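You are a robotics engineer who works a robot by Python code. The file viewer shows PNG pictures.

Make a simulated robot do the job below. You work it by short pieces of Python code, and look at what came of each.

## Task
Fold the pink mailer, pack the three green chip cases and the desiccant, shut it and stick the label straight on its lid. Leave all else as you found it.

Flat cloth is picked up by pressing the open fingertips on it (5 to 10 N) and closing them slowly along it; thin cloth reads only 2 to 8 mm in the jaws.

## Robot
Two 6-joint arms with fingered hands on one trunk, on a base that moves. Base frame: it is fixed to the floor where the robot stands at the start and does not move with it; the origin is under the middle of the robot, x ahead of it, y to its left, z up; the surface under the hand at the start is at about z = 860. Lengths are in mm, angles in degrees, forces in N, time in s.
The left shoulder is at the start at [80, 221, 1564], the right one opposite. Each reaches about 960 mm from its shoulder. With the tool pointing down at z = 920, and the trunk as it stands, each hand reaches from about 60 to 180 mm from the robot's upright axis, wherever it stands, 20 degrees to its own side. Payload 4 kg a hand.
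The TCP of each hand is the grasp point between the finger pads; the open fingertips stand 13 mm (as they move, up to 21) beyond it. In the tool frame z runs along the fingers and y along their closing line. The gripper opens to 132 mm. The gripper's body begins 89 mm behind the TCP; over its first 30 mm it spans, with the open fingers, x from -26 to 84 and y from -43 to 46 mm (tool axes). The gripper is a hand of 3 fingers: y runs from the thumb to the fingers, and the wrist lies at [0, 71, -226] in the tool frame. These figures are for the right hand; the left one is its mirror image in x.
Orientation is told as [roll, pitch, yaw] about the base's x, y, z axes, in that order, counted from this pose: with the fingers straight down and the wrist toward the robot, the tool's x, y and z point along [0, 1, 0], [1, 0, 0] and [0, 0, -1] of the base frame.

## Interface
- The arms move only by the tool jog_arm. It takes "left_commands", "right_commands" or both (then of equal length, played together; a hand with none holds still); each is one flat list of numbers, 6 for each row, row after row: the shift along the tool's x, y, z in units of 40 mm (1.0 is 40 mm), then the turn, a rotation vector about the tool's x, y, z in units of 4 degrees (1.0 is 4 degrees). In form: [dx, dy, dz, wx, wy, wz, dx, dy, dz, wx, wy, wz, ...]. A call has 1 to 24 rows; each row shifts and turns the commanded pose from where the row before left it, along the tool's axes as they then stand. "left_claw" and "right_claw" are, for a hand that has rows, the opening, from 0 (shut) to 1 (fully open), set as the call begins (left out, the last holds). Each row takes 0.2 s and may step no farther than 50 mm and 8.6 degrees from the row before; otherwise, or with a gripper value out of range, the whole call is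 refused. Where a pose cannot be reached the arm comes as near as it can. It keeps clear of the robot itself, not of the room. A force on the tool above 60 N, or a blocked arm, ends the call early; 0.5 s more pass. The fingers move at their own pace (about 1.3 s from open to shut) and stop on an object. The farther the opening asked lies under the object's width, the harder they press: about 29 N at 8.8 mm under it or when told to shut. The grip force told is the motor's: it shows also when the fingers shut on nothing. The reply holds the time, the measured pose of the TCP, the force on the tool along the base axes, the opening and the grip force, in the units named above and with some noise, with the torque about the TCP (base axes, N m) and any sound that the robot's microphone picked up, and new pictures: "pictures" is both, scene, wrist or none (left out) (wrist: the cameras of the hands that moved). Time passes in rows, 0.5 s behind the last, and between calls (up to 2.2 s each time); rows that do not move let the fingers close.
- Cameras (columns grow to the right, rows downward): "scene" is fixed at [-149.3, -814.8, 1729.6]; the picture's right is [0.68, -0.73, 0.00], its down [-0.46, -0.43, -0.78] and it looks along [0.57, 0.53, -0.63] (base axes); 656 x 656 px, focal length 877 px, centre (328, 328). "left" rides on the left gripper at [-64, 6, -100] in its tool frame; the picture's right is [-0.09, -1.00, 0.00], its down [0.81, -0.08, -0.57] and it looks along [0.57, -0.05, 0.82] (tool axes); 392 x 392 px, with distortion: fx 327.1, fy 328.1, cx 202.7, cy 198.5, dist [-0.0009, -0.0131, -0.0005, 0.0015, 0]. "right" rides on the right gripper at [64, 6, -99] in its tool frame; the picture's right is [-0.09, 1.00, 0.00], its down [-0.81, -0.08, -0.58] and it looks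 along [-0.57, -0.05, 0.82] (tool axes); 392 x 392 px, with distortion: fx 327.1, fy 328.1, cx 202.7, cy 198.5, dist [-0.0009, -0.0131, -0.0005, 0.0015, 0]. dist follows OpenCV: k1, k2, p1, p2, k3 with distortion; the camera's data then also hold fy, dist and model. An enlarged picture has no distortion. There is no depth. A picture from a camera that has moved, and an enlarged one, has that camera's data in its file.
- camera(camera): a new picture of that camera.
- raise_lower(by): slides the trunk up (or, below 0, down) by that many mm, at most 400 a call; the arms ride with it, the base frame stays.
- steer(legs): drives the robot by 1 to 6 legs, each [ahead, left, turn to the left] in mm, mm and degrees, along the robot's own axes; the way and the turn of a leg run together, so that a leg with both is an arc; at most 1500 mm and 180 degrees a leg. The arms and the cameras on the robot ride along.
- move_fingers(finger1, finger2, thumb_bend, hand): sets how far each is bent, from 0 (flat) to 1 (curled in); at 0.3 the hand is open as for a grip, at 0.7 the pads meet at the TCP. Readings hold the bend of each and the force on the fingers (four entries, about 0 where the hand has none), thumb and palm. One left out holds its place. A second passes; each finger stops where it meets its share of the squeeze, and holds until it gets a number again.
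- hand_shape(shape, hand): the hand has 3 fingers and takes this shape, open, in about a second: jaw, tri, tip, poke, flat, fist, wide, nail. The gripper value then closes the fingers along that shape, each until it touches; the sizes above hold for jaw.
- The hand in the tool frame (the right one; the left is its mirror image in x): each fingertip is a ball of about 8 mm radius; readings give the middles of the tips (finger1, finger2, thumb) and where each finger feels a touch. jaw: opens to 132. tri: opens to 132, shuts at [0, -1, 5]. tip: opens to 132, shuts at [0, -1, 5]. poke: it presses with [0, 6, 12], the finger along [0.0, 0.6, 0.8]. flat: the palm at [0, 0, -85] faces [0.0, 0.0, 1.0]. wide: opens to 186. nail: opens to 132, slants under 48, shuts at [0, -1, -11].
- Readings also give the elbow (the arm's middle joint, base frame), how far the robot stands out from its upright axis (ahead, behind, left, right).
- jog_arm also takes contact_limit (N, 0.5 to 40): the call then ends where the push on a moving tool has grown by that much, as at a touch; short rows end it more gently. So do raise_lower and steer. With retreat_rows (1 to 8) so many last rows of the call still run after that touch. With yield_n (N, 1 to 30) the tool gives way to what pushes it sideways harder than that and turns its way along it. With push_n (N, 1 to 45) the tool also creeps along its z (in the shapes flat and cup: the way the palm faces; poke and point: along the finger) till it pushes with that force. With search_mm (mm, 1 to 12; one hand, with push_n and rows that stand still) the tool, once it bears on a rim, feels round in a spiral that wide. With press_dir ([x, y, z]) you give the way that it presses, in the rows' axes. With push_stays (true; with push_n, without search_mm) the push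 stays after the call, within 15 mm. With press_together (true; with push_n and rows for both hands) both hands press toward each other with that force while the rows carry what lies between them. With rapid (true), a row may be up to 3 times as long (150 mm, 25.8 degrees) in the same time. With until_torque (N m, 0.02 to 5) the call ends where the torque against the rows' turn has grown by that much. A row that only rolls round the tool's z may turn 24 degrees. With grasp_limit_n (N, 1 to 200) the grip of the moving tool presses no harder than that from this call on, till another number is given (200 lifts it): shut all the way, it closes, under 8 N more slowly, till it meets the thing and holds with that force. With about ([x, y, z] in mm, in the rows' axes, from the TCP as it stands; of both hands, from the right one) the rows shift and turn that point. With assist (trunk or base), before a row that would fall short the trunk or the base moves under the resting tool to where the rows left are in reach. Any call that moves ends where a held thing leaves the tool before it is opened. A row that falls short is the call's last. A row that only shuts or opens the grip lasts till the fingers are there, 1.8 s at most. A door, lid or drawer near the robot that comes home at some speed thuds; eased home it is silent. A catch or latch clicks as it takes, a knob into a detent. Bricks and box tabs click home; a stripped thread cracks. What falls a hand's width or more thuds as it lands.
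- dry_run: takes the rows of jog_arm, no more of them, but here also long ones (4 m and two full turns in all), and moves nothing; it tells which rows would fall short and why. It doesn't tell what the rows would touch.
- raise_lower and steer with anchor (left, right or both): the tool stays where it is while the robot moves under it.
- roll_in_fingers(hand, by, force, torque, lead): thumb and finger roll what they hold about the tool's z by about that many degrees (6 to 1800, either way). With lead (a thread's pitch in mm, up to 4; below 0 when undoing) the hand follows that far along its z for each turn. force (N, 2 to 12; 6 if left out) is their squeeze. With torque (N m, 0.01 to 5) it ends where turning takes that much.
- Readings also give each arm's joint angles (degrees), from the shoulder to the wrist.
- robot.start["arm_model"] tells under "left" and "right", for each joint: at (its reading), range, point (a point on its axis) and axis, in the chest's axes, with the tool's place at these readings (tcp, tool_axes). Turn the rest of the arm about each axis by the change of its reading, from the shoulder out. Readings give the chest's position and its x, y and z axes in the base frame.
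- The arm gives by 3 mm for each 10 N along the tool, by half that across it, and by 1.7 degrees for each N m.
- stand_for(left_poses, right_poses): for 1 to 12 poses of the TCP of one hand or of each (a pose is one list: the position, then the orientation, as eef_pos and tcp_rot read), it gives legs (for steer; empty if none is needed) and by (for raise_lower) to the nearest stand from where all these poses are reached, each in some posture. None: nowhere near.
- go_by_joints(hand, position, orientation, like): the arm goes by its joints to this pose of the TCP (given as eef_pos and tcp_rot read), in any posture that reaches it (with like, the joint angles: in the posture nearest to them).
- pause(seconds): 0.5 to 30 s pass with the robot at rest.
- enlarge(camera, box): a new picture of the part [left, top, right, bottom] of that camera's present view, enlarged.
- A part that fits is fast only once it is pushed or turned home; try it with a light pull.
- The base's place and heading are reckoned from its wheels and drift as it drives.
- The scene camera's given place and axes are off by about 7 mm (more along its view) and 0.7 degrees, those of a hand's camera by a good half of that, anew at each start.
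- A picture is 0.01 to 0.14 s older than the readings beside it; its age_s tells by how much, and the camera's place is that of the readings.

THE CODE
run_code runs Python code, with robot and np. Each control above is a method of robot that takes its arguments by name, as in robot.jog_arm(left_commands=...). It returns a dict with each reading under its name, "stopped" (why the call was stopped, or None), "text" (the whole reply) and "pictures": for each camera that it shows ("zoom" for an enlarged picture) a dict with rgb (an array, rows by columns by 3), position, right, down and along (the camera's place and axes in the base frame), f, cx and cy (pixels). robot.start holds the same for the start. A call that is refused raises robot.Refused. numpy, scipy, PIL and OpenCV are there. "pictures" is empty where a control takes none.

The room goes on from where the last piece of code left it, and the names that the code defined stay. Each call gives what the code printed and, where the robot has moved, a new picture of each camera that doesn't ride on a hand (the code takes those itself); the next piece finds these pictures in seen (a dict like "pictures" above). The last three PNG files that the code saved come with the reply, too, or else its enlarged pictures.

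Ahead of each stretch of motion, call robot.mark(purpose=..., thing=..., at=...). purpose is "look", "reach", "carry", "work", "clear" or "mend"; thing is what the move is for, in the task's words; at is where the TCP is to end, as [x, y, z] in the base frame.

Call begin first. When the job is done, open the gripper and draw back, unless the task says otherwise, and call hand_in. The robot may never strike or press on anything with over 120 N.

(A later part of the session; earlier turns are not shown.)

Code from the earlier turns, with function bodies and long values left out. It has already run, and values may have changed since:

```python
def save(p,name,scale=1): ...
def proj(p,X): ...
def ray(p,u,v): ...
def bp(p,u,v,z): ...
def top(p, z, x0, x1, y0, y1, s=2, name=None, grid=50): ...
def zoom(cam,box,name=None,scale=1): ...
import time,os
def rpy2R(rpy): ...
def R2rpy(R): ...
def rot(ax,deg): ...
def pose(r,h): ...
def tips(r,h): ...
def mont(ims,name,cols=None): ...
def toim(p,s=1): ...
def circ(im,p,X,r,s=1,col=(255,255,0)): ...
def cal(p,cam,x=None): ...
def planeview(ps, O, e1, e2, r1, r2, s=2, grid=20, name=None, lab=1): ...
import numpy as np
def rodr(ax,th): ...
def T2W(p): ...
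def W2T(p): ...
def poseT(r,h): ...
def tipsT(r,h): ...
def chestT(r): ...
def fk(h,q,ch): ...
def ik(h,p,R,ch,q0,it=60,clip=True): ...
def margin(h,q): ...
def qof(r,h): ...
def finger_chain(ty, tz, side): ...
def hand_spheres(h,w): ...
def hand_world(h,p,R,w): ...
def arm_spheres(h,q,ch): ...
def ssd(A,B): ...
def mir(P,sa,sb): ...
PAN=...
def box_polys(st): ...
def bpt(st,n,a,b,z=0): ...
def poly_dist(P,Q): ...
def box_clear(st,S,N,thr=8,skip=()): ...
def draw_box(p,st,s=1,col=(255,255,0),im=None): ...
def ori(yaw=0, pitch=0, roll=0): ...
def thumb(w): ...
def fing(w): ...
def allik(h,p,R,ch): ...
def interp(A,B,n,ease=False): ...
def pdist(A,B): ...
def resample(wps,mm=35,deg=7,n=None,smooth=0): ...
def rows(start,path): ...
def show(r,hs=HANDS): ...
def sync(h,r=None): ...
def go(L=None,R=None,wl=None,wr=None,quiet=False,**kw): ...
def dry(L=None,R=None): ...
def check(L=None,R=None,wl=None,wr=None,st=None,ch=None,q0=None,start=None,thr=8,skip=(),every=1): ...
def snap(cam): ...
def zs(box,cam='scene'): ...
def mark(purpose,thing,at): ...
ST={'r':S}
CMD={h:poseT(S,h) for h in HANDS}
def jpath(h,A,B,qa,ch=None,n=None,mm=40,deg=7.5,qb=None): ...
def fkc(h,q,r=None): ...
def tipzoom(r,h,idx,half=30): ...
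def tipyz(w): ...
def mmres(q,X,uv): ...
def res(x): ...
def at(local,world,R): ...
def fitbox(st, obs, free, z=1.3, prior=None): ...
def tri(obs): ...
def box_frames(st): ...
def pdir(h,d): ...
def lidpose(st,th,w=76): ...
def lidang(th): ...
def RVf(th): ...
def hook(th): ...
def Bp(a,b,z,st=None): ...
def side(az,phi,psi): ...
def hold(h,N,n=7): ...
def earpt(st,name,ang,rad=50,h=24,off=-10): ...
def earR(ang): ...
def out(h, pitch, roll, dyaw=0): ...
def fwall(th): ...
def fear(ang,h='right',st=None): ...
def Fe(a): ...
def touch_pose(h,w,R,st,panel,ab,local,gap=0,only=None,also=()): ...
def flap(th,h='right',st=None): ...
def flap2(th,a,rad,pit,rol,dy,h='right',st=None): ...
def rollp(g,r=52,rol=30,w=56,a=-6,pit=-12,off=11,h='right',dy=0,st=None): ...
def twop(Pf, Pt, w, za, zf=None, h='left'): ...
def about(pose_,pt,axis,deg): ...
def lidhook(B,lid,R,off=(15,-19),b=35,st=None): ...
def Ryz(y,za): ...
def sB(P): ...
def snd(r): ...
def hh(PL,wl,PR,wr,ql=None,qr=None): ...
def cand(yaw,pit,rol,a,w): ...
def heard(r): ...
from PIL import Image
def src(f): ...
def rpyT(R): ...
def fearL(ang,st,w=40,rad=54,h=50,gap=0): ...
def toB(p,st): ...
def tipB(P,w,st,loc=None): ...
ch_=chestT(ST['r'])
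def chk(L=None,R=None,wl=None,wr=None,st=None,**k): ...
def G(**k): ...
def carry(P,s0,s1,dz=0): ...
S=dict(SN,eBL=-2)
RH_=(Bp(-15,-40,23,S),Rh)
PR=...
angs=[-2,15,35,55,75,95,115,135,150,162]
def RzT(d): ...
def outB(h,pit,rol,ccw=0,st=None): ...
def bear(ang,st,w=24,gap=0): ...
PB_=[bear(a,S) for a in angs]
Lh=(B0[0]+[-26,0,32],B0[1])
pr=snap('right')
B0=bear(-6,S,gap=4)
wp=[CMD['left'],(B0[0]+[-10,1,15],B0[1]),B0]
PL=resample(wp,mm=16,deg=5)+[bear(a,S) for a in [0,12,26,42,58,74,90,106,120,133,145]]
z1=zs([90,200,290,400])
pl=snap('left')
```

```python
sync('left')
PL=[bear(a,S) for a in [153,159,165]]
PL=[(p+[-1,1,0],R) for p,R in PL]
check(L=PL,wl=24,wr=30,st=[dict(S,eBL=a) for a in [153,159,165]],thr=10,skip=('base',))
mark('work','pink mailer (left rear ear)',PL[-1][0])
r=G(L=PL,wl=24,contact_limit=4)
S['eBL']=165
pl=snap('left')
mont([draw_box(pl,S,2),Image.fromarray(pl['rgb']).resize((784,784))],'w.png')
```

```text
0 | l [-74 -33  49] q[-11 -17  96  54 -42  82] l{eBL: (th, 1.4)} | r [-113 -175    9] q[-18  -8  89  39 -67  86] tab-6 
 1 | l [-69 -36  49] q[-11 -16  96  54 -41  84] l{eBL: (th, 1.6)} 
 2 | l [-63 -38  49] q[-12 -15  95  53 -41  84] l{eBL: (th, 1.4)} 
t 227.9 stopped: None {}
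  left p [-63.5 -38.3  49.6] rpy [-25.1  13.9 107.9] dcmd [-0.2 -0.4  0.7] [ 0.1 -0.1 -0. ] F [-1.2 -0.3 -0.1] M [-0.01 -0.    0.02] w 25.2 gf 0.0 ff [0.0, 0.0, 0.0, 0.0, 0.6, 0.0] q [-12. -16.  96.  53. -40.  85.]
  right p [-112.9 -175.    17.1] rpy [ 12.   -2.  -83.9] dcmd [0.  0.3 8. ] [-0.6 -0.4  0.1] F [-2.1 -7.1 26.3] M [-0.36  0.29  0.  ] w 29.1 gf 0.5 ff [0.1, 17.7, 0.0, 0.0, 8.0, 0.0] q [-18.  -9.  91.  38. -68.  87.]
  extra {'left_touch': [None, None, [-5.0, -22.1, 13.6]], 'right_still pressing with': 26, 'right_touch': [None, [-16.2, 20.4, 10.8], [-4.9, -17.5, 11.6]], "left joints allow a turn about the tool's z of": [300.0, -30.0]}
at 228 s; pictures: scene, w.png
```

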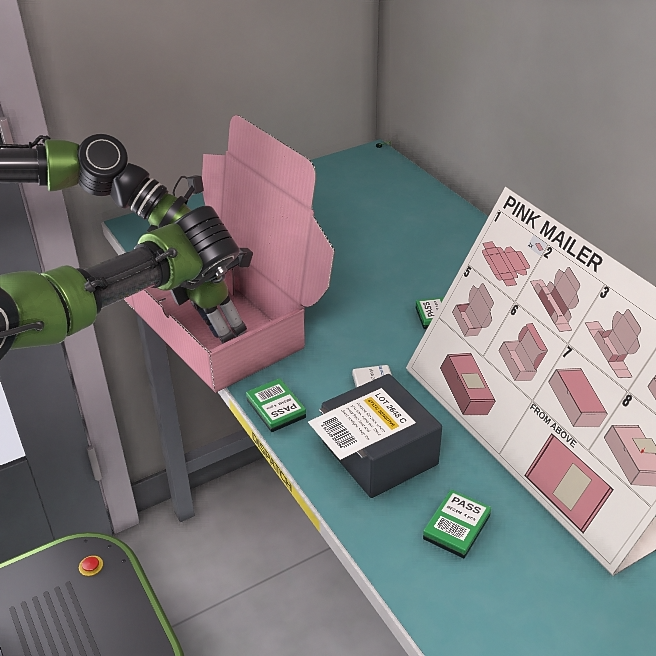

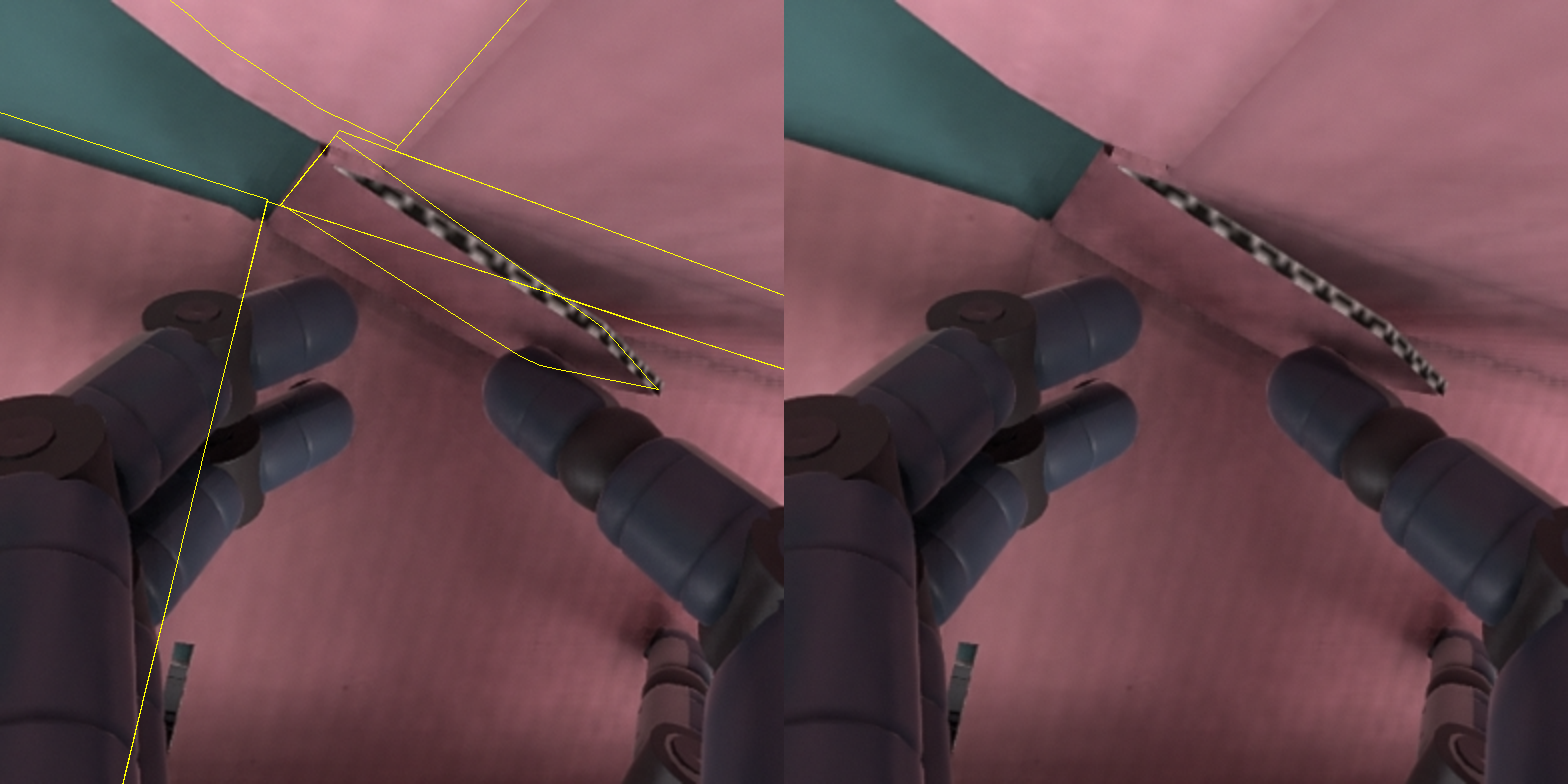

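```python
def fearL(ang,st,w=24,rad=54,h=50,gap=0):
    R=outB('left',np.interp(ang,[0,90,150],[-24,-10,-2]),np.interp(ang,[0,160],[10,14]),np.interp(ang,[60,160],[0,-10]),st)
    return touch_pose('left',w,R,dict(st,eFL=ang),'eFL',(-80-h,120.5+rad),thumb(w),gap=gap,only='th')
def tp(aB,bB,z,R,w,st=None,loc=None):
    return at(thumb(w) if loc is None else loc,Bp(aB,bB,z,st or S),R)
S['eBL']=95
F0=fearL(0,S,gap=7)
Rm=outB('left',-25,12,3)
wp=[CMD['left'],bear(138,S),(bear(108,S)[0]+[-3,0,10],bear(125,S)[1]),tp(-20,145,86,Rm,24),tp(-70,168,98,F0[1],24),tp(-100,175,88,F0[1],24),(F0[0]+[-3,0,12],F0[1]),F0]
PL=resample(wp,mm=24,deg=6,smooth=1)
angf=[3,18,35,52,70,88,105,122,138,152,163]
PF_=[fearL(a,S) for a in angf]
sts=[dict(S,eBL=165)]*0+[dict(S,eBL=150)]*3+[S]*(len(PL)-3)+[dict(S,eFL=a) for a in angf]
check(L=PL+PF_,R=[poseT(ST['r'],'right')]*(len(PL)+len(PF_)),wl=24,wr=30,st=sts,thr=10,skip=('base',))
```

```text
0 | l [-81 -25  50] q[ -9 -18  97  56 -45  79] l{eBL: (th, 8.4)} | r [-113 -175   17] q[-18  -8  91  38 -68  87] tab2 
 1 | l [-93  -8  55] q[ -4 -20 100  58 -49  75] | r [-113 -175   17] q[-18  -8  91  38 -68  87] tab2 
 2 | l [-104    9   62] q[  0 -22 102  58 -54  72] | r [-113 -175   17] q[-18  -8  91  38 -68  87] tab2 
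 3 | l [-121   17   72] q[  3 -24 106  58 -59  71] | r [-113 -175   17] q[-18  -8  91  38 -68  87] tab2 
 4 | l [-139   25   82] q[  6 -27 109  57 -64  69] | r [-113 -175   17] q[-18  -8  91  38 -68  87] tab2 
 5 | l [-158   32   89] q[  9 -29 112  56 -68  68] | r [-113 -175   17] q[-18  -8  91  38 -68  87] tab2 
 6 | l [-179   39   94] q[ 12 -31 115  56 -72  65] | r [-113 -175   17] q[-18  -8  91  38 -68  87] tab2 
 7 | l [-199   46   97] q[ 15 -34 117  55 -75  63] | r [-113 -175   17] q[-18  -8  91  38 -68  87] tab2 
 8 | l [-219   48   90] q[ 19 -37 117  56 -76  59] | r [-113 -175   17] q[-18  -8  91  38 -68  87] tab2 
 9 | l [-227   49   73] q[ 20 -37 114  56 -76  55] | r [-113 -175   17] q[-18  -8  91  38 -68  87] tab2 
10 | l [-224   49   51] q[ 20 -35 109  57 -74  53] l{eFL: (thtip, 7.3)} | r [-113 -175   17] q[-18  -8  91  38 -68  87] tab2 
11 | l [-214   51   51] q[ 19 -34 109  57 -74  55] l{eFL: (thtip, 0.3)} | r [-113 -175   17] q[-18  -8  91  38 -68  87] tab2 
12 | l [-199   52   51] q[ 18 -30 108  56 -76  59] l{eFL: (th, 0.2)} | r [-113 -175   17] q[-18  -8  91  38 -68  87] tab2 
13 | l [-185   51   51] q[ 16 -27 106  55 -78  63] l{eFL: (th, 0.3)} | r [-113 -175   17] q[-18  -8  91  38 -68  87] tab2 
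14 | l [-173   47   51] q[ 14 -24 105  54 -79  67] l{eFL: (th, 0.5)} | r [-113 -175   17] q[-18  -8  91  38 -68  87] tab2 
15 | l [-160   38   51] q[ 12 -21 103  54 -81  71] l{eFL: (th, 0.2)} | r [-113 -175   17] q[-18  -8  91  38 -68  87] tab2 
16 | l [-148   25   51] q[  9 -17 100  53 -82  75] l{eFL: (th, 0.1)} | r [-113 -175   17] q[-18  -8  91  38 -68  87] tab2 
17 | l [-142    9   51] q[  6 -15  99  54 -83  78] l{eFL: (th, 0.2)} | r [-113 -175   17] q[-18  -8  91  38 -68  87] tab2 
18 | l [-141   -9   51] q[  2 -13  97  54 -84  80] l{eFL: (th, 0.2)} | r [-113 -175   17] q[-18  -8  91  38 -68  87] tab2 
19 | l [-145  -26   50] q[ -1 -12  96  54 -85  83] l{eFL: (th, 0.4)} | r [-113 -175   17] q[-18  -8  91  38 -68  87] tab2 
20 | l [-153  -39   50] q[ -3 -12  96  54 -85  84] l{eFL: (th, 0.0)} | r [-113 -175   17] q[-18  -8  91  38 -68  87] tab2 
21 | l [-162  -47   50] q[ -4 -12  96  54 -85  84] l{eFL: (th, 0.2)} | r [-113 -175   17] q[-18  -8  91  38 -68  87] tab2
at 228 s; pictures: none, as the robot has not moved
```

```python
mark('reach','pink mailer (left front ear)',F0[0])
r=G(L=PL,wl=24)
z1=zs([90,200,290,400])
pl=snap('left'); pr=snap('right')
mont([draw_box(pl,S,2),draw_box(pr,S,2)],'w.png'); mont([draw_box(z1,S,1),z1],'z1.png')
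```

```text
t 230.2 stopped: None {}
  left p [-201.5   44.9   99.2] rpy [-24.1   9.7  96. ] dcmd [22.  -4.2 47.8] [ 0.3 -0.1  0.1] F [-1.  -0.6  0.5] M [-0.   -0.03  0.  ] w 23.4 gf 0.0 ff [0.0, 0.1, 0.0, 0.1, 0.0, 0.0] q [ 16. -35. 118.  55. -75.  62.]
  right p [-112.9 -175.    17.1] rpy [ 12.   -2.  -83.9] dcmd [0.  0.3 8. ] [-0.6 -0.4  0.1] F [-2.1 -6.  26.4] M [-0.33  0.25  0.04] w 29.0 gf 0.4 ff [0.1, 17.3, 0.1, 0.0, 8.2, 0.0] q [-18.  -9.  91.  38. -67.  87.]
  extra {'left hand out of reach, approached as far as the arm can': "row 9 (row 9: the arm would meet the robot's body; short by 19.0 mm and 0.0 degrees)", 'right_still pressing with': 26, 'right_touch': [None, [-16.3, 20.2, 11.3], [-4.7, -17.2, 11.2]], "left joints allow a turn about the tool's z of": [280.0, 0.0]}
at 230 s; pictures: scene, w.png, z1.png
```

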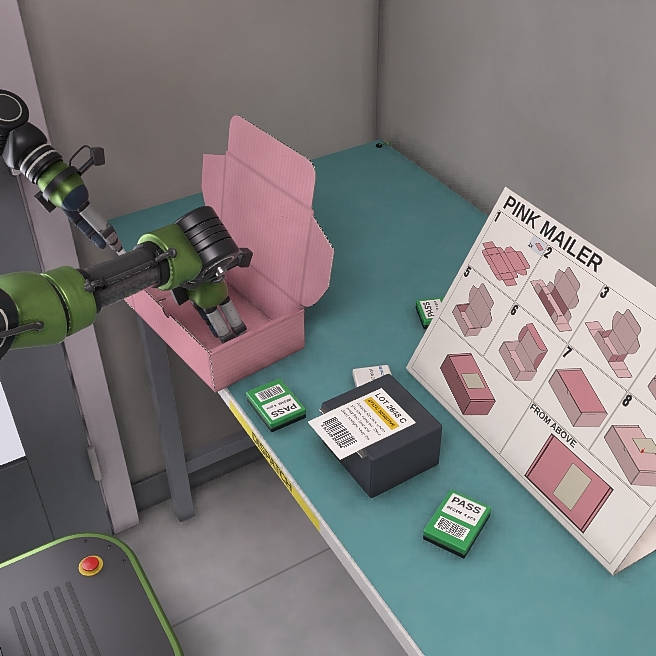

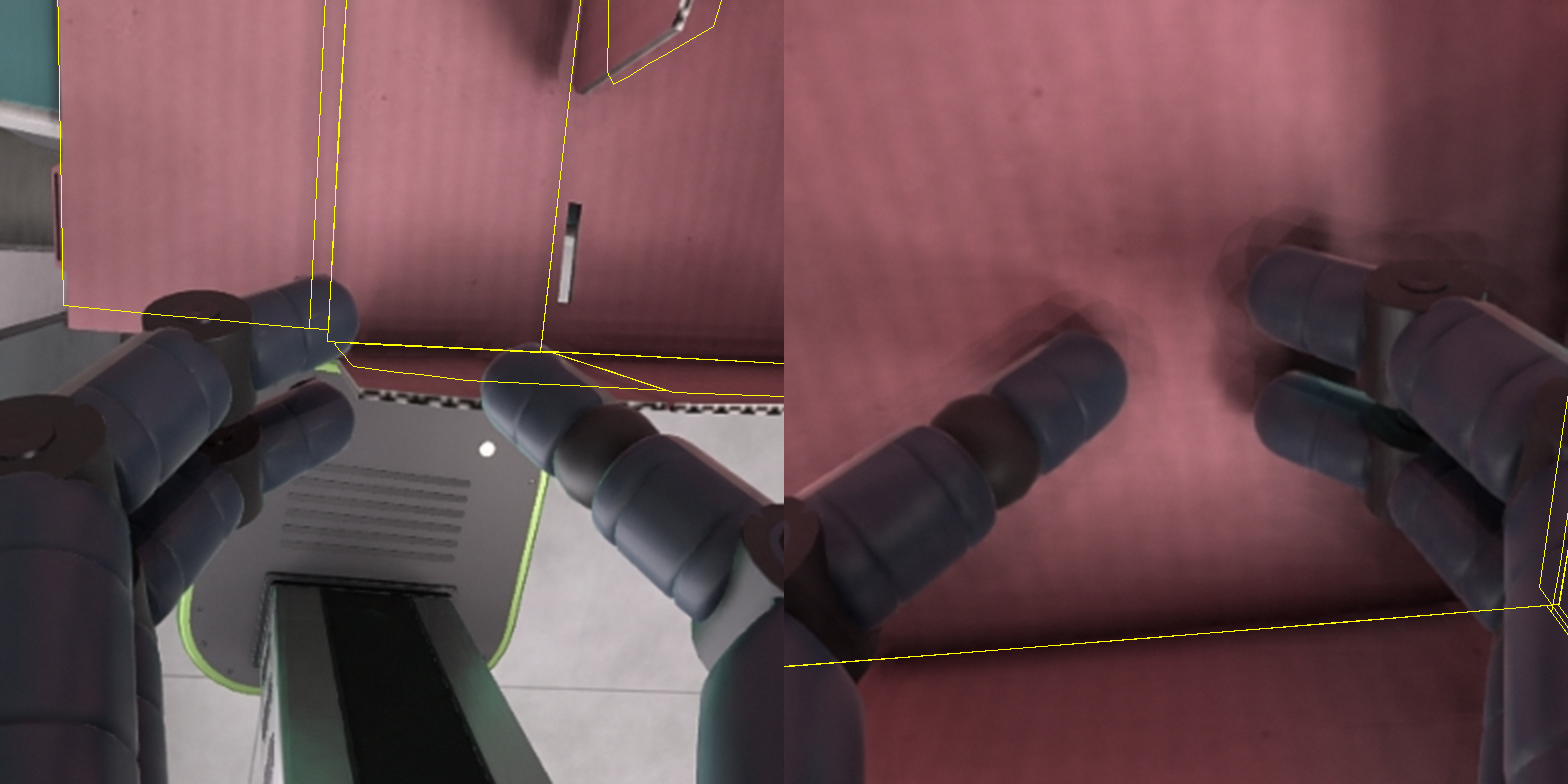

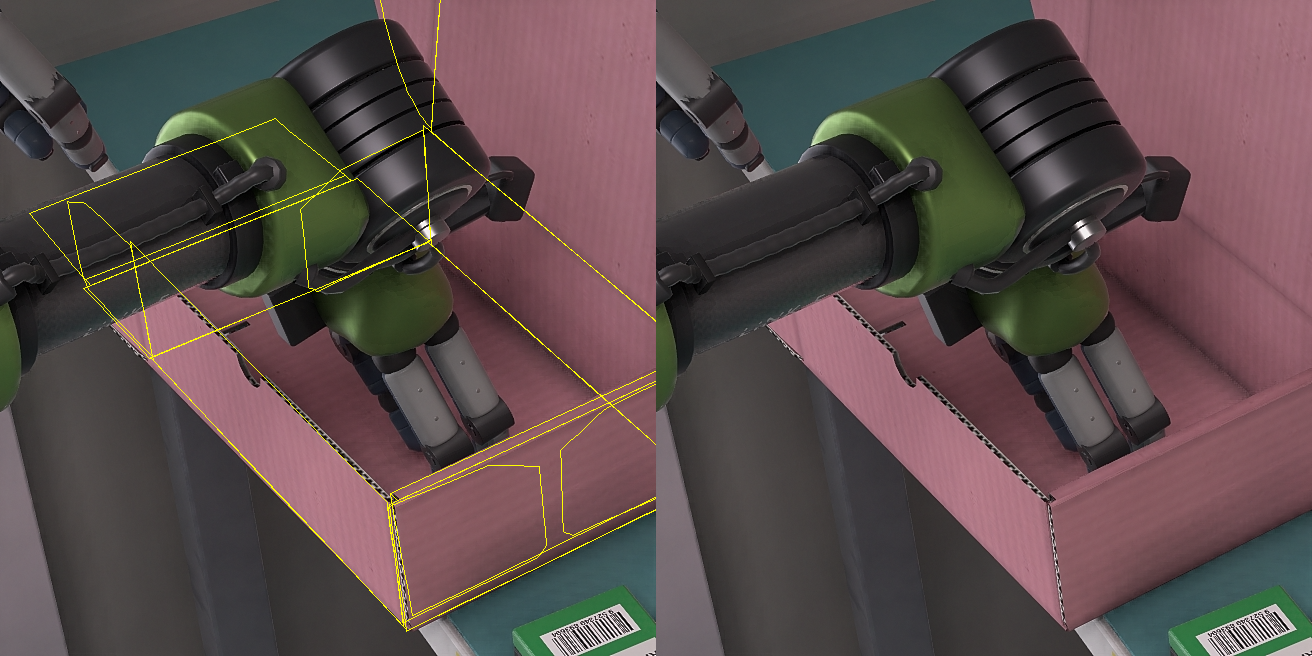

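```python
S['eBL']=89
sync('left')
def fearL(ang,st,w=24,rad=54,h=50,gap=0):
    R=outB('left',np.interp(ang,[0,90,150],[-10,-6,-2]),np.interp(ang,[0,160],[10,14]),np.interp(ang,[60,160],[0,-10]),st)
    return touch_pose('left',w,R,dict(st,eFL=ang),'eFL',(-80-h,120.5+rad),thumb(w),gap=gap,only='th')
F0=fearL(0,S,gap=10)
Lm=interp(CMD['left'],F0,4)
wp=[CMD['left'],(np.array([-212,47,93.]),Lm[1][1]),(F0[0]+[-1,0,24],Lm[2][1]),F0]
PL=resample(wp,mm=14,deg=4,smooth=1)
PF_=[fearL(a,S) for a in angf]
PF_=[(p+np.array([-3,1,0]),R) for p,R in PF_]
check(L=PL,wl=24,wr=30,st=dict(S,a=S['a']-4),thr=10,skip=('base',))
d=dry(L=PL+PF_); print(d if d is not None else '')
```

```text
0 | l [-207   46   96] q[ 16 -33 117  54 -78  66] | r [-113 -175    9] q[-18  -8  89  39 -67  86] tab-6 
 1 | l [-212   47   93] q[ 16 -32 117  53 -81  69] 
 2 | l [-219   48   85] q[ 17 -32 116  52 -83  69] l{eFL: (thtip, 8.8)} 
 3 | l [-226   49   75] q[ 18 -31 114  52 -84  69] l{eFL: (thtip, 8.4)} 
 4 | l [-226   49   64] q[ 17 -30 112  51 -84  69] l{eFL: (thtip, 6.7)} 
 5 | l [-226   49   52] q[ 17 -29 109  51 -85  70] l{eFL: (thtip, 6.3)} 
left hand would fall short: row 1, 2, 3, 4 (row 1: the arm would meet the robot's body; short by 6.0 mm and 3.0 degrees; another posture of the arm reaches the last pose; with assist the robot looks for a place from which the rows are in reach)
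left fingertips at the last pose, as now bent (base frame): [[486.0, 172.0, 900.0], [464.0, 180.0, 899.0], [461.0, 139.0, 910.0]]
at 230 s; pictures: scene
```

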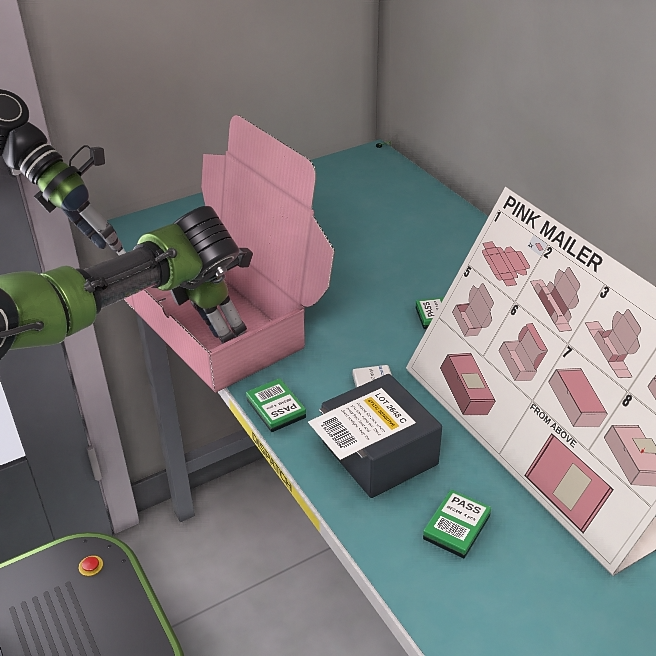

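```python
import io,contextlib
def dryq(L=None,R=None):
    f=io.StringIO()
    with contextlib.redirect_stdout(f): dry(L=L,R=R)
    t=f.getvalue()
    return ' ; '.join(l[:150] for l in t.split('\n') if 'short' in l) or 'ok'
for pit,rol,cc in [(-24,10,0),(-10,10,0),(0,10,0),(10,10,0),(-10,0,0),(-10,20,0),(-24,20,0),(-10,10,-15),(-10,10,15),(-24,10,-15)]:
    R=outB('left',pit,rol,cc)
    o=[]
    for a,z in [(-205,92),(-215,88),(-226,75),(-226,60)]:
        P=(np.array([a,48.,z]),R)
        o.append('ok' if dryq(L=[P])=='ok' else 'X')
    q=ik('left',np.array([-215,48.,88]),R,ch_,qof(ST['r'],'left'))[0]
    print(pit,rol,cc,o,np.round(q))
```

```text
-24 10 0 ['X', 'X', 'X', 'X'] [ 18. -36. 117.  56. -76.  59.]
-10 10 0 ['ok', 'ok', 'X', 'X'] [ 15. -29. 116.  51. -87.  75.]
0 10 0 ['ok', 'ok', 'ok', 'ok'] [ 14. -23. 112.  50. -96.  85.]
10 10 0 ['ok', 'ok', 'ok', 'ok'] [  13.  -17.  108.   50. -103.   93.]
-10 0 0 ['ok', 'ok', 'ok', 'ok'] [  4. -30. 119.  40. -80.  85.]
-10 20 0 ['X', 'X', 'X', 'X'] [ 25. -27. 111.  60. -96.  69.]
-24 20 0 ['X', 'X', 'X', 'X'] [ 30. -34. 112.  64. -88.  53.]
-10 10 -15 ['ok', 'X', 'X', 'X'] [  16.  -24.  113.   50. -100.   67.]
-10 10 15 ['ok', 'ok', 'ok', 'ok'] [ 12. -33. 118.  50. -72.  85.]
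-24 10 -15 ['X', 'X', 'X', 'X'] [ 22. -31. 114.  54. -93.  50.]
at 230 s; pictures: scene
```

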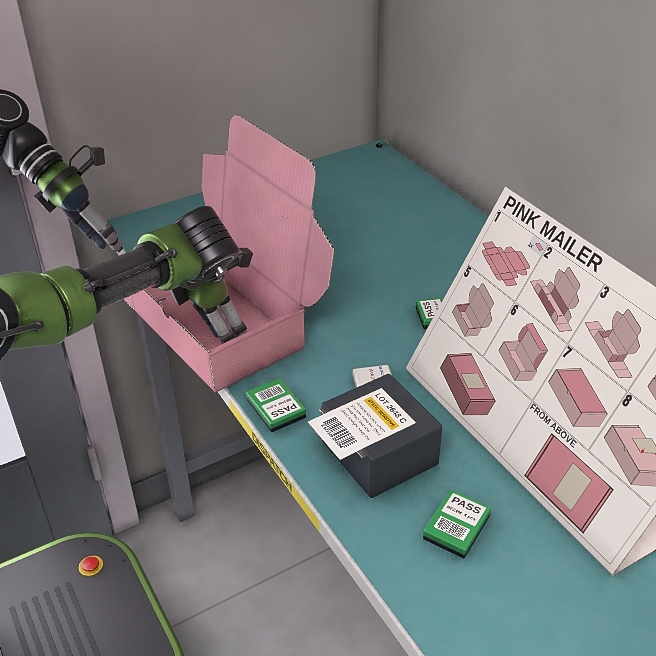

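```python
def flapL(th,a,rad,pit,rol,cc,w,st=None,gap=0):
    st=st or S
    return touch_pose('left',w,outB('left',pit,rol,cc,st),dict(st,oL=th),'oL',(a,123.5+rad),thumb(w),gap=gap,only='th',also=('sL','iL'))
S2_=dict(S,eFL=89)
for cc in (0,12,24):
  for rol in (4,14):
    o=[]
    for th,a,rad,pit in [(0,-62,56,-54),(15,-62,58,-50),(36,-62,62,-44),(60,-46,80,-30),(75,-25,105,-20),(88,-6,124,-12)]:
        P=flapL(th,a,rad,pit,rol,cc,30,S2_)
        if th==0: P=(P[0]+[-32,0,-10],P[1])
        s_=allik('left',*P,ch_); q=min(s_,key=lambda q:np.abs(q-qof(ST['r'],'left')).sum())
        o.append(('ok' if dryq(L=[P])=='ok' else 'X')+str(np.round(q[[0,1,2,4]]).astype(int)))
    print(cc,rol,*o)
```

```text
0 4 X[ 28 -33  77 -59] X[ 22 -32  84 -55] X[ 26 -33  93 -60] X[ 23 -31 106 -72] ok[ 15 -25 114 -81] ok[  5 -18 116 -86]
0 14 X[ 50 -28  69 -80] X[ 36 -28  78 -72] X[ 38 -30  88 -76] X[ 32 -28 101 -82] X[ 22 -24 110 -86] ok[ 12 -18 112 -88]
12 4 X[-46 -33  76  27] ok[ -7 -33  83 -24] X[ 10 -36  92 -37] X[ 18 -34 107 -57] ok[ 12 -29 116 -68] ok[  3 -21 119 -76]
12 14 X[-13 -31  69 -39] X[ 14 -31  77 -47] X[ 28 -34  88 -57] X[ 28 -33 103 -67] X[ 20 -28 113 -73] ok[ 10 -22 116 -76]
24 4 X[-74 -28  73  50] X[-40 -31  80  22] X[-17 -35  90  -6] X[  8 -36 107 -39] ok[  6 -31 117 -55] ok[ -2 -24 120 -65]
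24 14 X[-80 -27  66  59] X[-32 -31  75  28] X[  0 -35  86 -27] X[ 19 -36 104 -48] X[ 14 -32 115 -57] ok[  5 -27 118 -62]
at 230 s; pictures: scene
```

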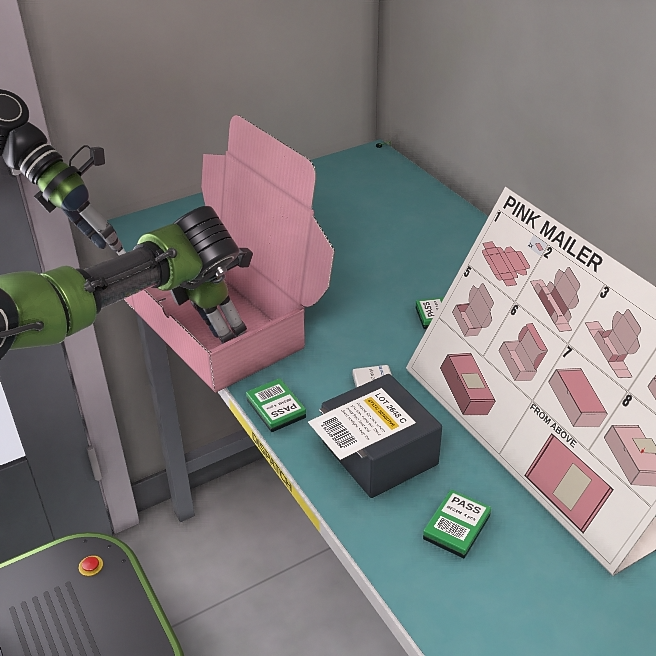

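```python
SAFE=(np.array([-160.,0,70]),outB('left',-15,5,5))
def okL(P,pre=None):
    t=dryq(L=[SAFE]+(pre or [])+[P])
    return t=='ok',t
def qL(P):
    s_=allik('left',*P,ch_)
    return min(s_,key=lambda q:np.abs(q-qof(ST['r'],'left')).sum()) if s_ else None
DATA=[]
t0=time.time()
for z,a in [(-38,-95),(-28,-64),(20,-64),(70,-60)]:
    print('z',z,'a',a)
    for pit in (-52,-44,-36):
        o=[]
        for rol,cc in [(-8,0),(0,0),(-8,8),(0,8),(8,8),(0,16)]:
            P=tp(a,178,z,outB('left',pit,rol,cc),16)
            k,t=okL(P); q=qL(P); W_=P[0]+P[1]@[0,71,-226]
            DATA.append((k,q,W_,t))
            o.append(('ok' if k else 'X ')+str(np.round(q[[0,1,4]]).astype(int)))
        print(' ',pit,*o)
print(time.time()-t0); print(set(d[3][:110] for d in DATA[:6]))
```

```text
z -38 a -95
  -52 ok[-26 -35 -11] ok[ -2 -34 -35] X [-51 -33  18] X [-40 -34  16] ok[-19 -33 -28] X [-61 -32  33]
  -44 ok[-19 -35 -17] ok[  1 -35 -36] X [-37 -34   6] ok[-23 -35 -12] ok[ -2 -35 -34] X [-44 -34  13]
  -36 ok[-14 -34 -27] ok[  2 -34 -41] ok[-27 -34 -16] ok[-12 -35 -24] ok[  6 -34 -41] ok[-28 -35  -6]
z -28 a -64
  -52 ok[-14 -33 -19] ok[  2 -32 -36] ok[-33 -32   4] ok[-21 -32 -15] ok[ -6 -32 -31] ok[-41 -31  17]
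  -44 ok[-11 -33 -24] ok[  3 -32 -39] ok[-25 -32 -10] ok[-13 -33 -19] ok[  1 -32 -35] X [-29 -32   1]
  -36 ok[ -9 -31 -33] ok[  3 -31 -44] ok[-19 -31 -22] ok[ -7 -32 -29] ok[  6 -32 -42] ok[-19 -32 -14]
z 20 a -64
  -52 ok[-14 -38 -20] ok[  2 -37 -36] X [-32 -37  -5] ok[-21 -37 -11] ok[ -6 -37 -28] X [-41 -36  14]
  -44 ok[-11 -37 -28] ok[  3 -37 -41] ok[-25 -36 -16] ok[-13 -37 -21] ok[  1 -37 -35] ok[-29 -37  -6]
  -36 ok[ -9 -35 -38] ok[  3 -35 -47] ok[-19 -35 -29] ok[ -7 -36 -33] ok[  6 -36 -44] ok[-19 -36 -20]
z 70 a -60
  -52 ok[-13 -41 -24] ok[  2 -41 -38] ok[-31 -40 -11] ok[-19 -41 -12] ok[ -6 -41 -27] X [-39 -40  13]
  -44 ok[-11 -40 -34] ok[  3 -40 -44] ok[-24 -40 -23] ok[-12 -41 -25] ok[  2 -41 -37] ok[-27 -40 -14]
  -36 ok[ -9 -38 -44] ok[  4 -38 -52] ok[-18 -38 -36] ok[ -7 -39 -38] ok[  6 -39 -47] ok[-18 -39 -27]
40.08075022697449
{"left hand would fall short: row 2 (row 2: the arm can't take that pose from this posture; short by 35.0 mm and", "left hand would fall short: row 2 (row 2: the arm can't take that pose from this posture; short by 23.0 mm and", "left hand would fall short: row 2 (row 2: the arm can't take that pose from this posture; short by 14.0 mm and", 'ok'}
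at 230 s; pictures: scene
```

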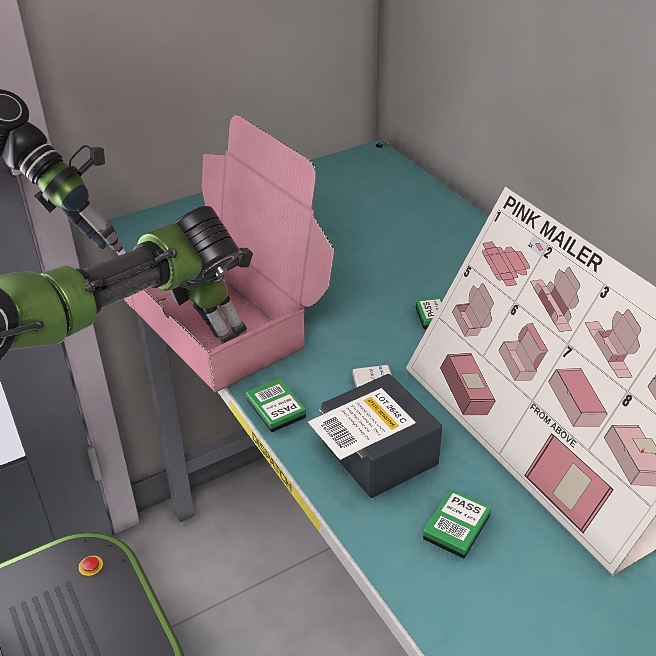

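```python
def fearL(ang,st,w=24,rad=54,h=50,gap=0):
    R=outB('left',np.interp(ang,[0,90,150],[-12,-6,-2]),np.interp(ang,[0,90,160],[2,9,14]),np.interp(ang,[0,60,160],[3,0,-10]),st)
    return touch_pose('left',w,R,dict(st,eFL=ang),'eFL',(-80-h,120.5+rad),thumb(w),gap=gap,only='th')
F0=fearL(0,S,gap=11)
Lm=interp(CMD['left'],F0,4)
wp=[CMD['left'],(np.array([-211,47,95.]),Lm[1][1]),(F0[0]+[-1,0,26],Lm[2][1]),F0]
PL=resample(wp,mm=14,deg=4,smooth=1)
PF_=[fearL(a,S) for a in angf]
PF_=[(p+np.array([-3,1,0]),R) for p,R in PF_]
Sm=dict(S,a=S['a']-4)
check(L=PL+PF_,wl=24,wr=30,st=[Sm]*len(PL)+[dict(Sm,eFL=a) for a in angf],thr=8,skip=('base',))
print(dryq(L=PL+PF_))
```

```text
0 | l [-206   46   97] q[ 13 -34 118  52 -75  68] | r [-113 -175    9] q[-18  -8  89  39 -67  86] tab-6 
 1 | l [-211   47   95] q[ 11 -33 119  49 -75  73] 
 2 | l [-220   48   88] q[ 10 -34 118  47 -75  74] 
 3 | l [-229   48   79] q[  9 -34 118  46 -75  75] 
 4 | l [-228   48   67] q[  8 -33 115  45 -74  77] l{eFL: (thtip, 7.8)} 
 5 | l [-228   48   55] q[  7 -32 113  44 -73  78] l{eFL: (thtip, 7.3)} 
 6 | l [-217   51   55] q[  8 -30 112  44 -75  78] l{eFL: (th, -0.9)} 
 7 | l [-204   53   54] q[  9 -27 110  45 -78  78] l{eFL: (th, -0.8)} 
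 8 | l [-191   53   54] q[ 10 -24 108  46 -80  78] l{eFL: (th, -0.2)} 
 9 | l [-177   49   53] q[ 10 -21 106  47 -82  79] l{eFL: (th, 0.2)} 
10 | l [-163   41   53] q[  9 -18 103  48 -84  79] l{eFL: (th, 0.6)} 
11 | l [-151   28   52] q[  7 -16 101  49 -85  80] l{eFL: (th, 1.3)} 
12 | l [-144   11   52] q[  4 -14  99  50 -85  82] l{eFL: (th, 1.3)} 
13 | l [-143   -8   51] q[  1 -12  97  52 -85  83] l{eFL: (th, 1.3)} 
14 | l [-148  -25   51] q[ -1 -12  96  53 -85  84] l{eFL: (th, 1.7)} 
15 | l [-156  -38   50] q[ -3 -12  96  54 -85  84] l{eFL: (th, 1.8)} 
16 | l [-165  -46   50] q[ -4 -13  97  54 -85  84] l{eFL: (th, 1.4)} 
ok
at 230 s; pictures: scene
```

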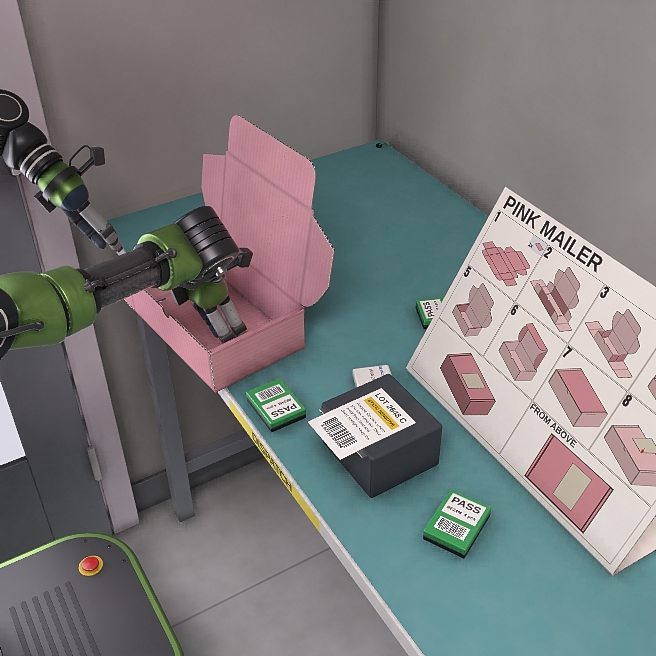

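```python
mark('work','pink mailer (left front ear)',PF_[-1][0])
r=G(L=PL+PF_,wl=24)
S['eFL']=163
z1=zs([90,200,290,400])
pl=snap('left')
mont([draw_box(pl,S,2),Image.fromarray(pl['rgb']).resize((784,784))],'w.png')
```

```text
t 234.0 stopped: None {}
  left p [-163.   -42.5   48.4] rpy [-1.8 13.6 86. ] dcmd [ 1.9  3.3 -1.9] [ 0.4  0.2 -0. ] F [0.3 0.5 1.1] M [0.01 0.04 0.05] w 24.0 gf 0.1 ff [0.1, 0.0, 0.0, 0.0, 0.7, 0.1] q [ -4. -13.  97.  54. -85.  84.]
  right p [-112.8 -174.8   17.1] rpy [ 12.   -2.  -83.9] dcmd [0.1 0.4 8. ] [-0.6 -0.4  0.1] F [-2.2 -6.  26.2] M [-0.34  0.28  0.01] w 29.0 gf 0.9 ff [0.1, 17.6, 0.0, 0.0, 8.5, 0.0] q [-18.  -9.  91.  38. -68.  87.]
  extra {'left_touch': [None, None, [8.8, -35.2, -10.5]], 'right_still pressing with': 26, 'right_touch': [None, [-15.9, 19.4, 11.0], [-5.5, -16.6, 12.3]], "left joints allow a turn about the tool's z of": [60.0, -70.0]}
at 234 s; pictures: scene, w.png
```

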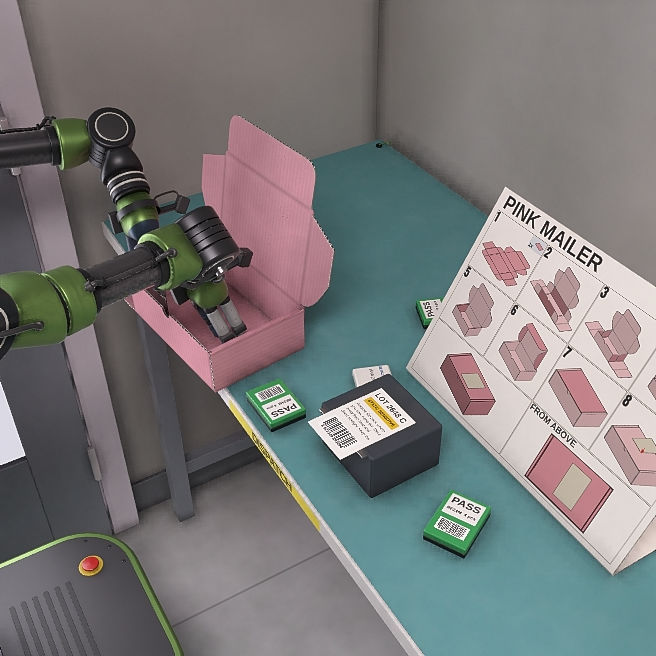

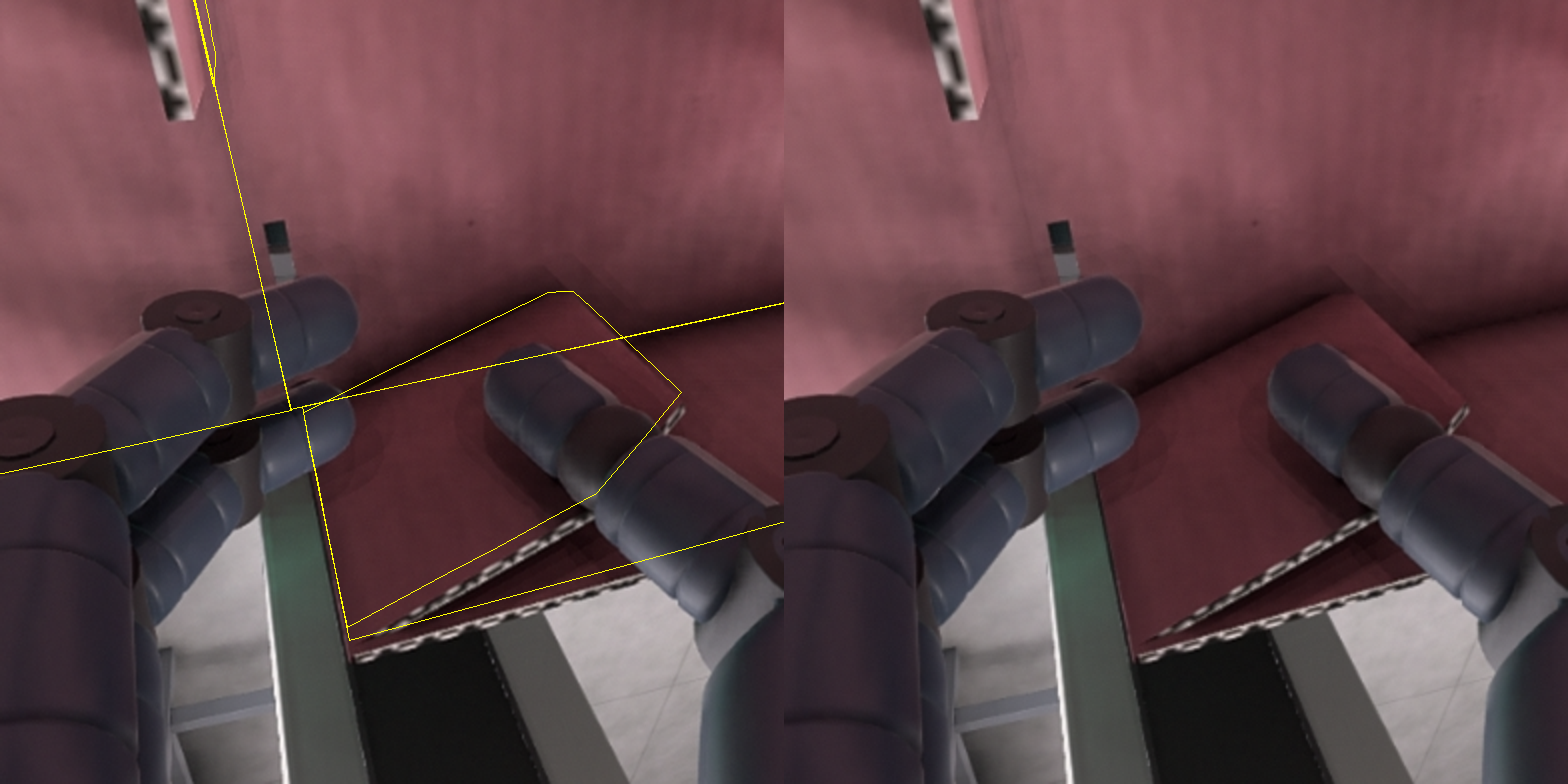

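```python
sync('left'); S['eFL']=86; S['eBL']=88
WL_=20
def flapL(th,a,rad,pit,rol,cc,w,st=None,gap=0,only=None):
    st=st or S
    return touch_pose('left',w,outB('left',pit,rol,cc,st),dict(st,oL=th),'oL',(a,123.5+rad),thumb(w),gap=gap,only=only,also=('sL','iL'))
FLP=[(0,-63,52,-52,6,6),(10,-63,52,-52,6,6),(22,-63,54,-50,6,6),(34,-62,58,-47,6,6),(46,-58,66,-42,7,6),(57,-50,78,-35,8,6),(67,-38,94,-27,10,5),(76,-24,108,-19,13,3),(83,-12,118,-14,17,1),(89,-6,122,-12,20,0)]
PFl=[flapL(*f,WL_) for f in FLP]
for f,P in zip(FLP,PFl): print(f,np.round(P[0]),tipB(P,WL_,S))
U0=(PFl[0][0]+[0,0,-9],PFl[0][1])
Ra=outB('left',-16,6,3); Rb=outB('left',-32,5,5); Rc=outB('left',-46,5,6)
wp=[CMD['left'],fearL(135,S),fearL(108,S),tp(-34,145,52,outB('left',-10,8,1),WL_),tp(-72,168,50,Ra,WL_),tp(-106,175,26,Rb,WL_),tp(-106,175,-18,Rc,WL_),(U0[0]+[-22,0,-2],U0[1]),U0]
PU=resample(wp,mm=26,deg=6,smooth=1)
Sm=dict(S,a=S['a']-3)
check(L=PU,wl=WL_,wr=30,st=Sm,thr=10,skip=('base',))
print(dryq(L=PU))
print('lift'); chk(L=PFl,R=[poseT(ST['r'],'right')]*len(PFl),wl=WL_,wr=30,st=[dict(S,oL=f[0],eFL=90,eBL=90) for f in FLP],thr=8,skip=('base',))
print(dryq(L=PU[1::2]+[U0]+PFl))
```

```text
(0, -63, 52, -52, 6, 6) [-193.   51.  -31.] [-63.  175.5 -31.1]
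(10, -63, 52, -52, 6, 6) [-194.   56.  -25.] [-63. 181. -25.]
(22, -63, 54, -50, 6, 6) [-194.   64.  -16.] [-63.  188.9 -16.4]
(34, -62, 58, -47, 6, 6) [-194.   73.   -4.] [-62.  197.9  -5.1]
(46, -58, 66, -42, 7, 6) [-191.   86.   10.] [-58.  210.    9.6]
(57, -50, 78, -35, 8, 6) [-183.   91.   36.] [-50.  214.6  35.2]
(67, -38, 94, -27, 10, 5) [-170.   86.   68.] [-38.  207.6  67.8]
(76, -24, 108, -19, 13, 3) [-153.   70.   96.] [-24.  190.4  96. ]
(83, -12, 118, -14, 17, 1) [-138.   48.  113.] [-12.  166.2 115. ]
(89, -6, 122, -12, 20, 0) [-129.   29.  120.] [ -6.  146.6 123. ]
 0 | l [-146  -25   51] q[ -1 -12  96  53 -85  84] l{eFL: (f1tip, -6.4), eBL: (f1tip, 9.0)} | r [-113 -175    9] q[-18  -8  89  39 -67  86] tab-6 
 1 | l [-142    0   51] q[  2 -13  98  51 -85  83] l{eFL: (thtip, -3.6)} 
 2 | l [-149   15   52] q[  4 -16 101  50 -81  82] l{eFL: (th, -8.7)} 
 3 | l [-162   27   53] q[  5 -21 105  49 -76  80] l{eFL: (th, 1.2)} 
 4 | l [-185   37   52] q[  7 -26 108  49 -73  76] 
 5 | l [-204   44   48] q[  8 -31 110  50 -68  70] 
 6 | l [-217   45   40] q[  8 -35 109  53 -60  62] 
 7 | l [-229   46   31] q[  7 -39 107  59 -52  52] 
 8 | l [-235   46   17] q[  5 -40 102  68 -43  40] 
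 9 | l [-235   46   -1] q[  0 -39  95  83 -35  24] dq16 
10 | l [-233   46  -20] q[ -7 -37  87 106 -29   2] dq23 
11 | l [-217   50  -39] q[ -4 -33  77 117 -34 -15] dq16 
12 | l [-193   51  -40] q[ -2 -30  76 114 -34 -13] l{oL: (th, 5.1), iL: (f1, 8.9)} 
ok
lift
 0 | l [-193   51  -31] q[ -2 -31  79 112 -34 -10] l{oL: (th, 0.2), iL: (f1, 3.1)} | r [-113 -175   17] q[-19  -8  91  38 -67  87] tab2 
 1 | l [-194   56  -25] q[  2 -32  80 106 -37  -7] l{oL: (th, 0.0)} | r [-113 -175   17] q[-19  -8  91  38 -67  87] tab2 
 2 | l [-194   64  -16] q[ 10 -33  84  94 -42   2] l{oL: (th, 0.2)} | r [-113 -175   17] q[-19  -8  91  38 -67  87] tab2 
 3 | l [-194   73   -4] q[ 17 -34  89  83 -48  12] l{oL: (th, 0.0)} | r [-113 -175   17] q[-19  -8  91  38 -67  87] tab2 
 4 | l [-191   86   10] q[ 25 -34  95  72 -58  23] l{oL: (th, 0.4), sL: (th, 3.0), iL: (th, 3.9)} | r [-113 -175   17] q[-19  -8  91  38 -67  87] tab2 
 5 | l [-183   91   36] q[ 26 -33 102  63 -65  39] dq16 l{iL: (th, 0.3)} | r [-113 -175   17] q[-19  -8  91  38 -67  87] tab2 
 6 | l [-170   86   68] q[ 23 -30 109  57 -74  55] dq17 l{iL: (th, 0.1)} | r [-113 -175   17] q[-19  -8  91  38 -67  87] tab2 
 7 | l [-153   70   96] q[ 20 -24 111  56 -83  69] l{iL: (th, 0.0)} | r [-113 -175   17] q[-19  -8  91  38 -67  87] tab2 
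 8 | l [-138   48  113] q[ 17 -19 110  58 -88  77] l{iL: (th, 0.4)} | r [-113 -175   17] q[-19  -8  91  38 -67  87] tab2 
 9 | l [-129   29  120] q[ 14 -17 109  61 -89  80] l{iL: (th, 0.1)} | r [-113 -175   17] q[-19  -8  91  38 -67  87] tab2 
left hand would fall short: row 11, 12, 13, 14, 15, 16, 17 (row 11: the arm would meet the robot's body; short by 4.0 mm and 1.0 degrees; another post
at 234 s; pictures: scene
```

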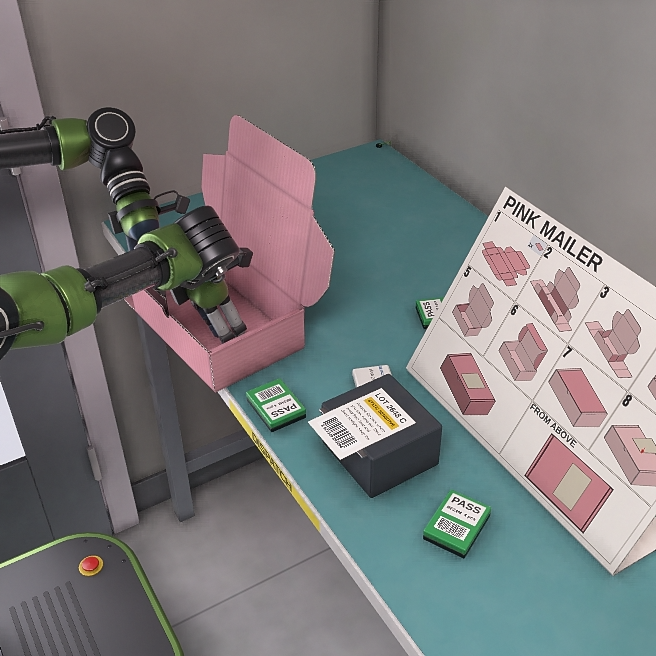

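```python
def flap_angle(P,w,st):
    A,N=hand_world('left',*P,w); last=None
    for th in np.arange(110,-1,-1.):
        c=box_clear(dict(st,oL=th),A,N,thr=30,skip=[k for k in PAN if k not in('oL','sL','iL')])
        m=min(c.items(),key=lambda kv:kv[1][1]) if c else None
        if m and m[1][1]<0: return th+1,m
    return None,None
LP=[(-63,172,-31,-52,6,6),(-63,171,-15,-50,6,6),(-63,171,3,-47,5,6),(-63,172,22,-43,5,6),(-61,174,42,-38,5,6),(-55,175,62,-32,6,6),(-45,174,82,-25,8,6),(-31,169,100,-19,11,4),(-17,160,114,-14,15,2),(-6,146,123,-12,19,0)]
PFl=[tp(a,b,z,outB('left',pit,rol,cc),WL_) for a,b,z,pit,rol,cc in LP]
U0=(PFl[0][0]+[0,0,-9],PFl[0][1])
for f,P in zip(LP,PFl): print(f,flap_angle(P,WL_,S),np.round(qL(P)))
print(dryq(L=PU[1:-1:2]+[U0]+PFl))
```

```text
(-63, 172, -31, -52, 6, 6) (None, None) [ -7. -31.  79. 118. -31. -13.]
(-63, 171, -15, -50, 6, 6) (np.float64(40.0), ('oL', ('th', -0.3))) [ -6. -33.  85. 107. -30.  -1.]
(-63, 171, 3, -47, 5, 6) (np.float64(65.0), ('oL', ('th', -0.3))) [ -5. -35.  92.  92. -29.  15.]
(-63, 172, 22, -43, 5, 6) (np.float64(76.0), ('oL', ('th', -0.2))) [ -2. -37.  99.  77. -34.  32.]
(-61, 174, 42, -38, 5, 6) (np.float64(79.0), ('oL', ('th', -0.9))) [  2. -37. 105.  64. -42.  47.]
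(-55, 175, 62, -32, 6, 6) (np.float64(83.0), ('iL', ('th', -1.5))) [  6. -36. 111.  57. -52.  58.]
(-45, 174, 82, -25, 8, 6) (np.float64(84.0), ('iL', ('th', -1.3))) [ 10. -32. 114.  53. -64.  68.]
(-31, 169, 100, -19, 11, 4) (np.float64(85.0), ('iL', ('th', -2.5))) [ 12. -27. 115.  53. -76.  75.]
(-17, 160, 114, -14, 15, 2) (np.float64(86.0), ('iL', ('th', -2.1))) [ 14. -21. 113.  56. -85.  79.]
(-6, 146, 123, -12, 19, 0) (np.float64(90.0), ('iL', ('th', -1.2))) [ 13. -18. 110.  60. -88.  81.]
ok
at 234 s; pictures: scene
```

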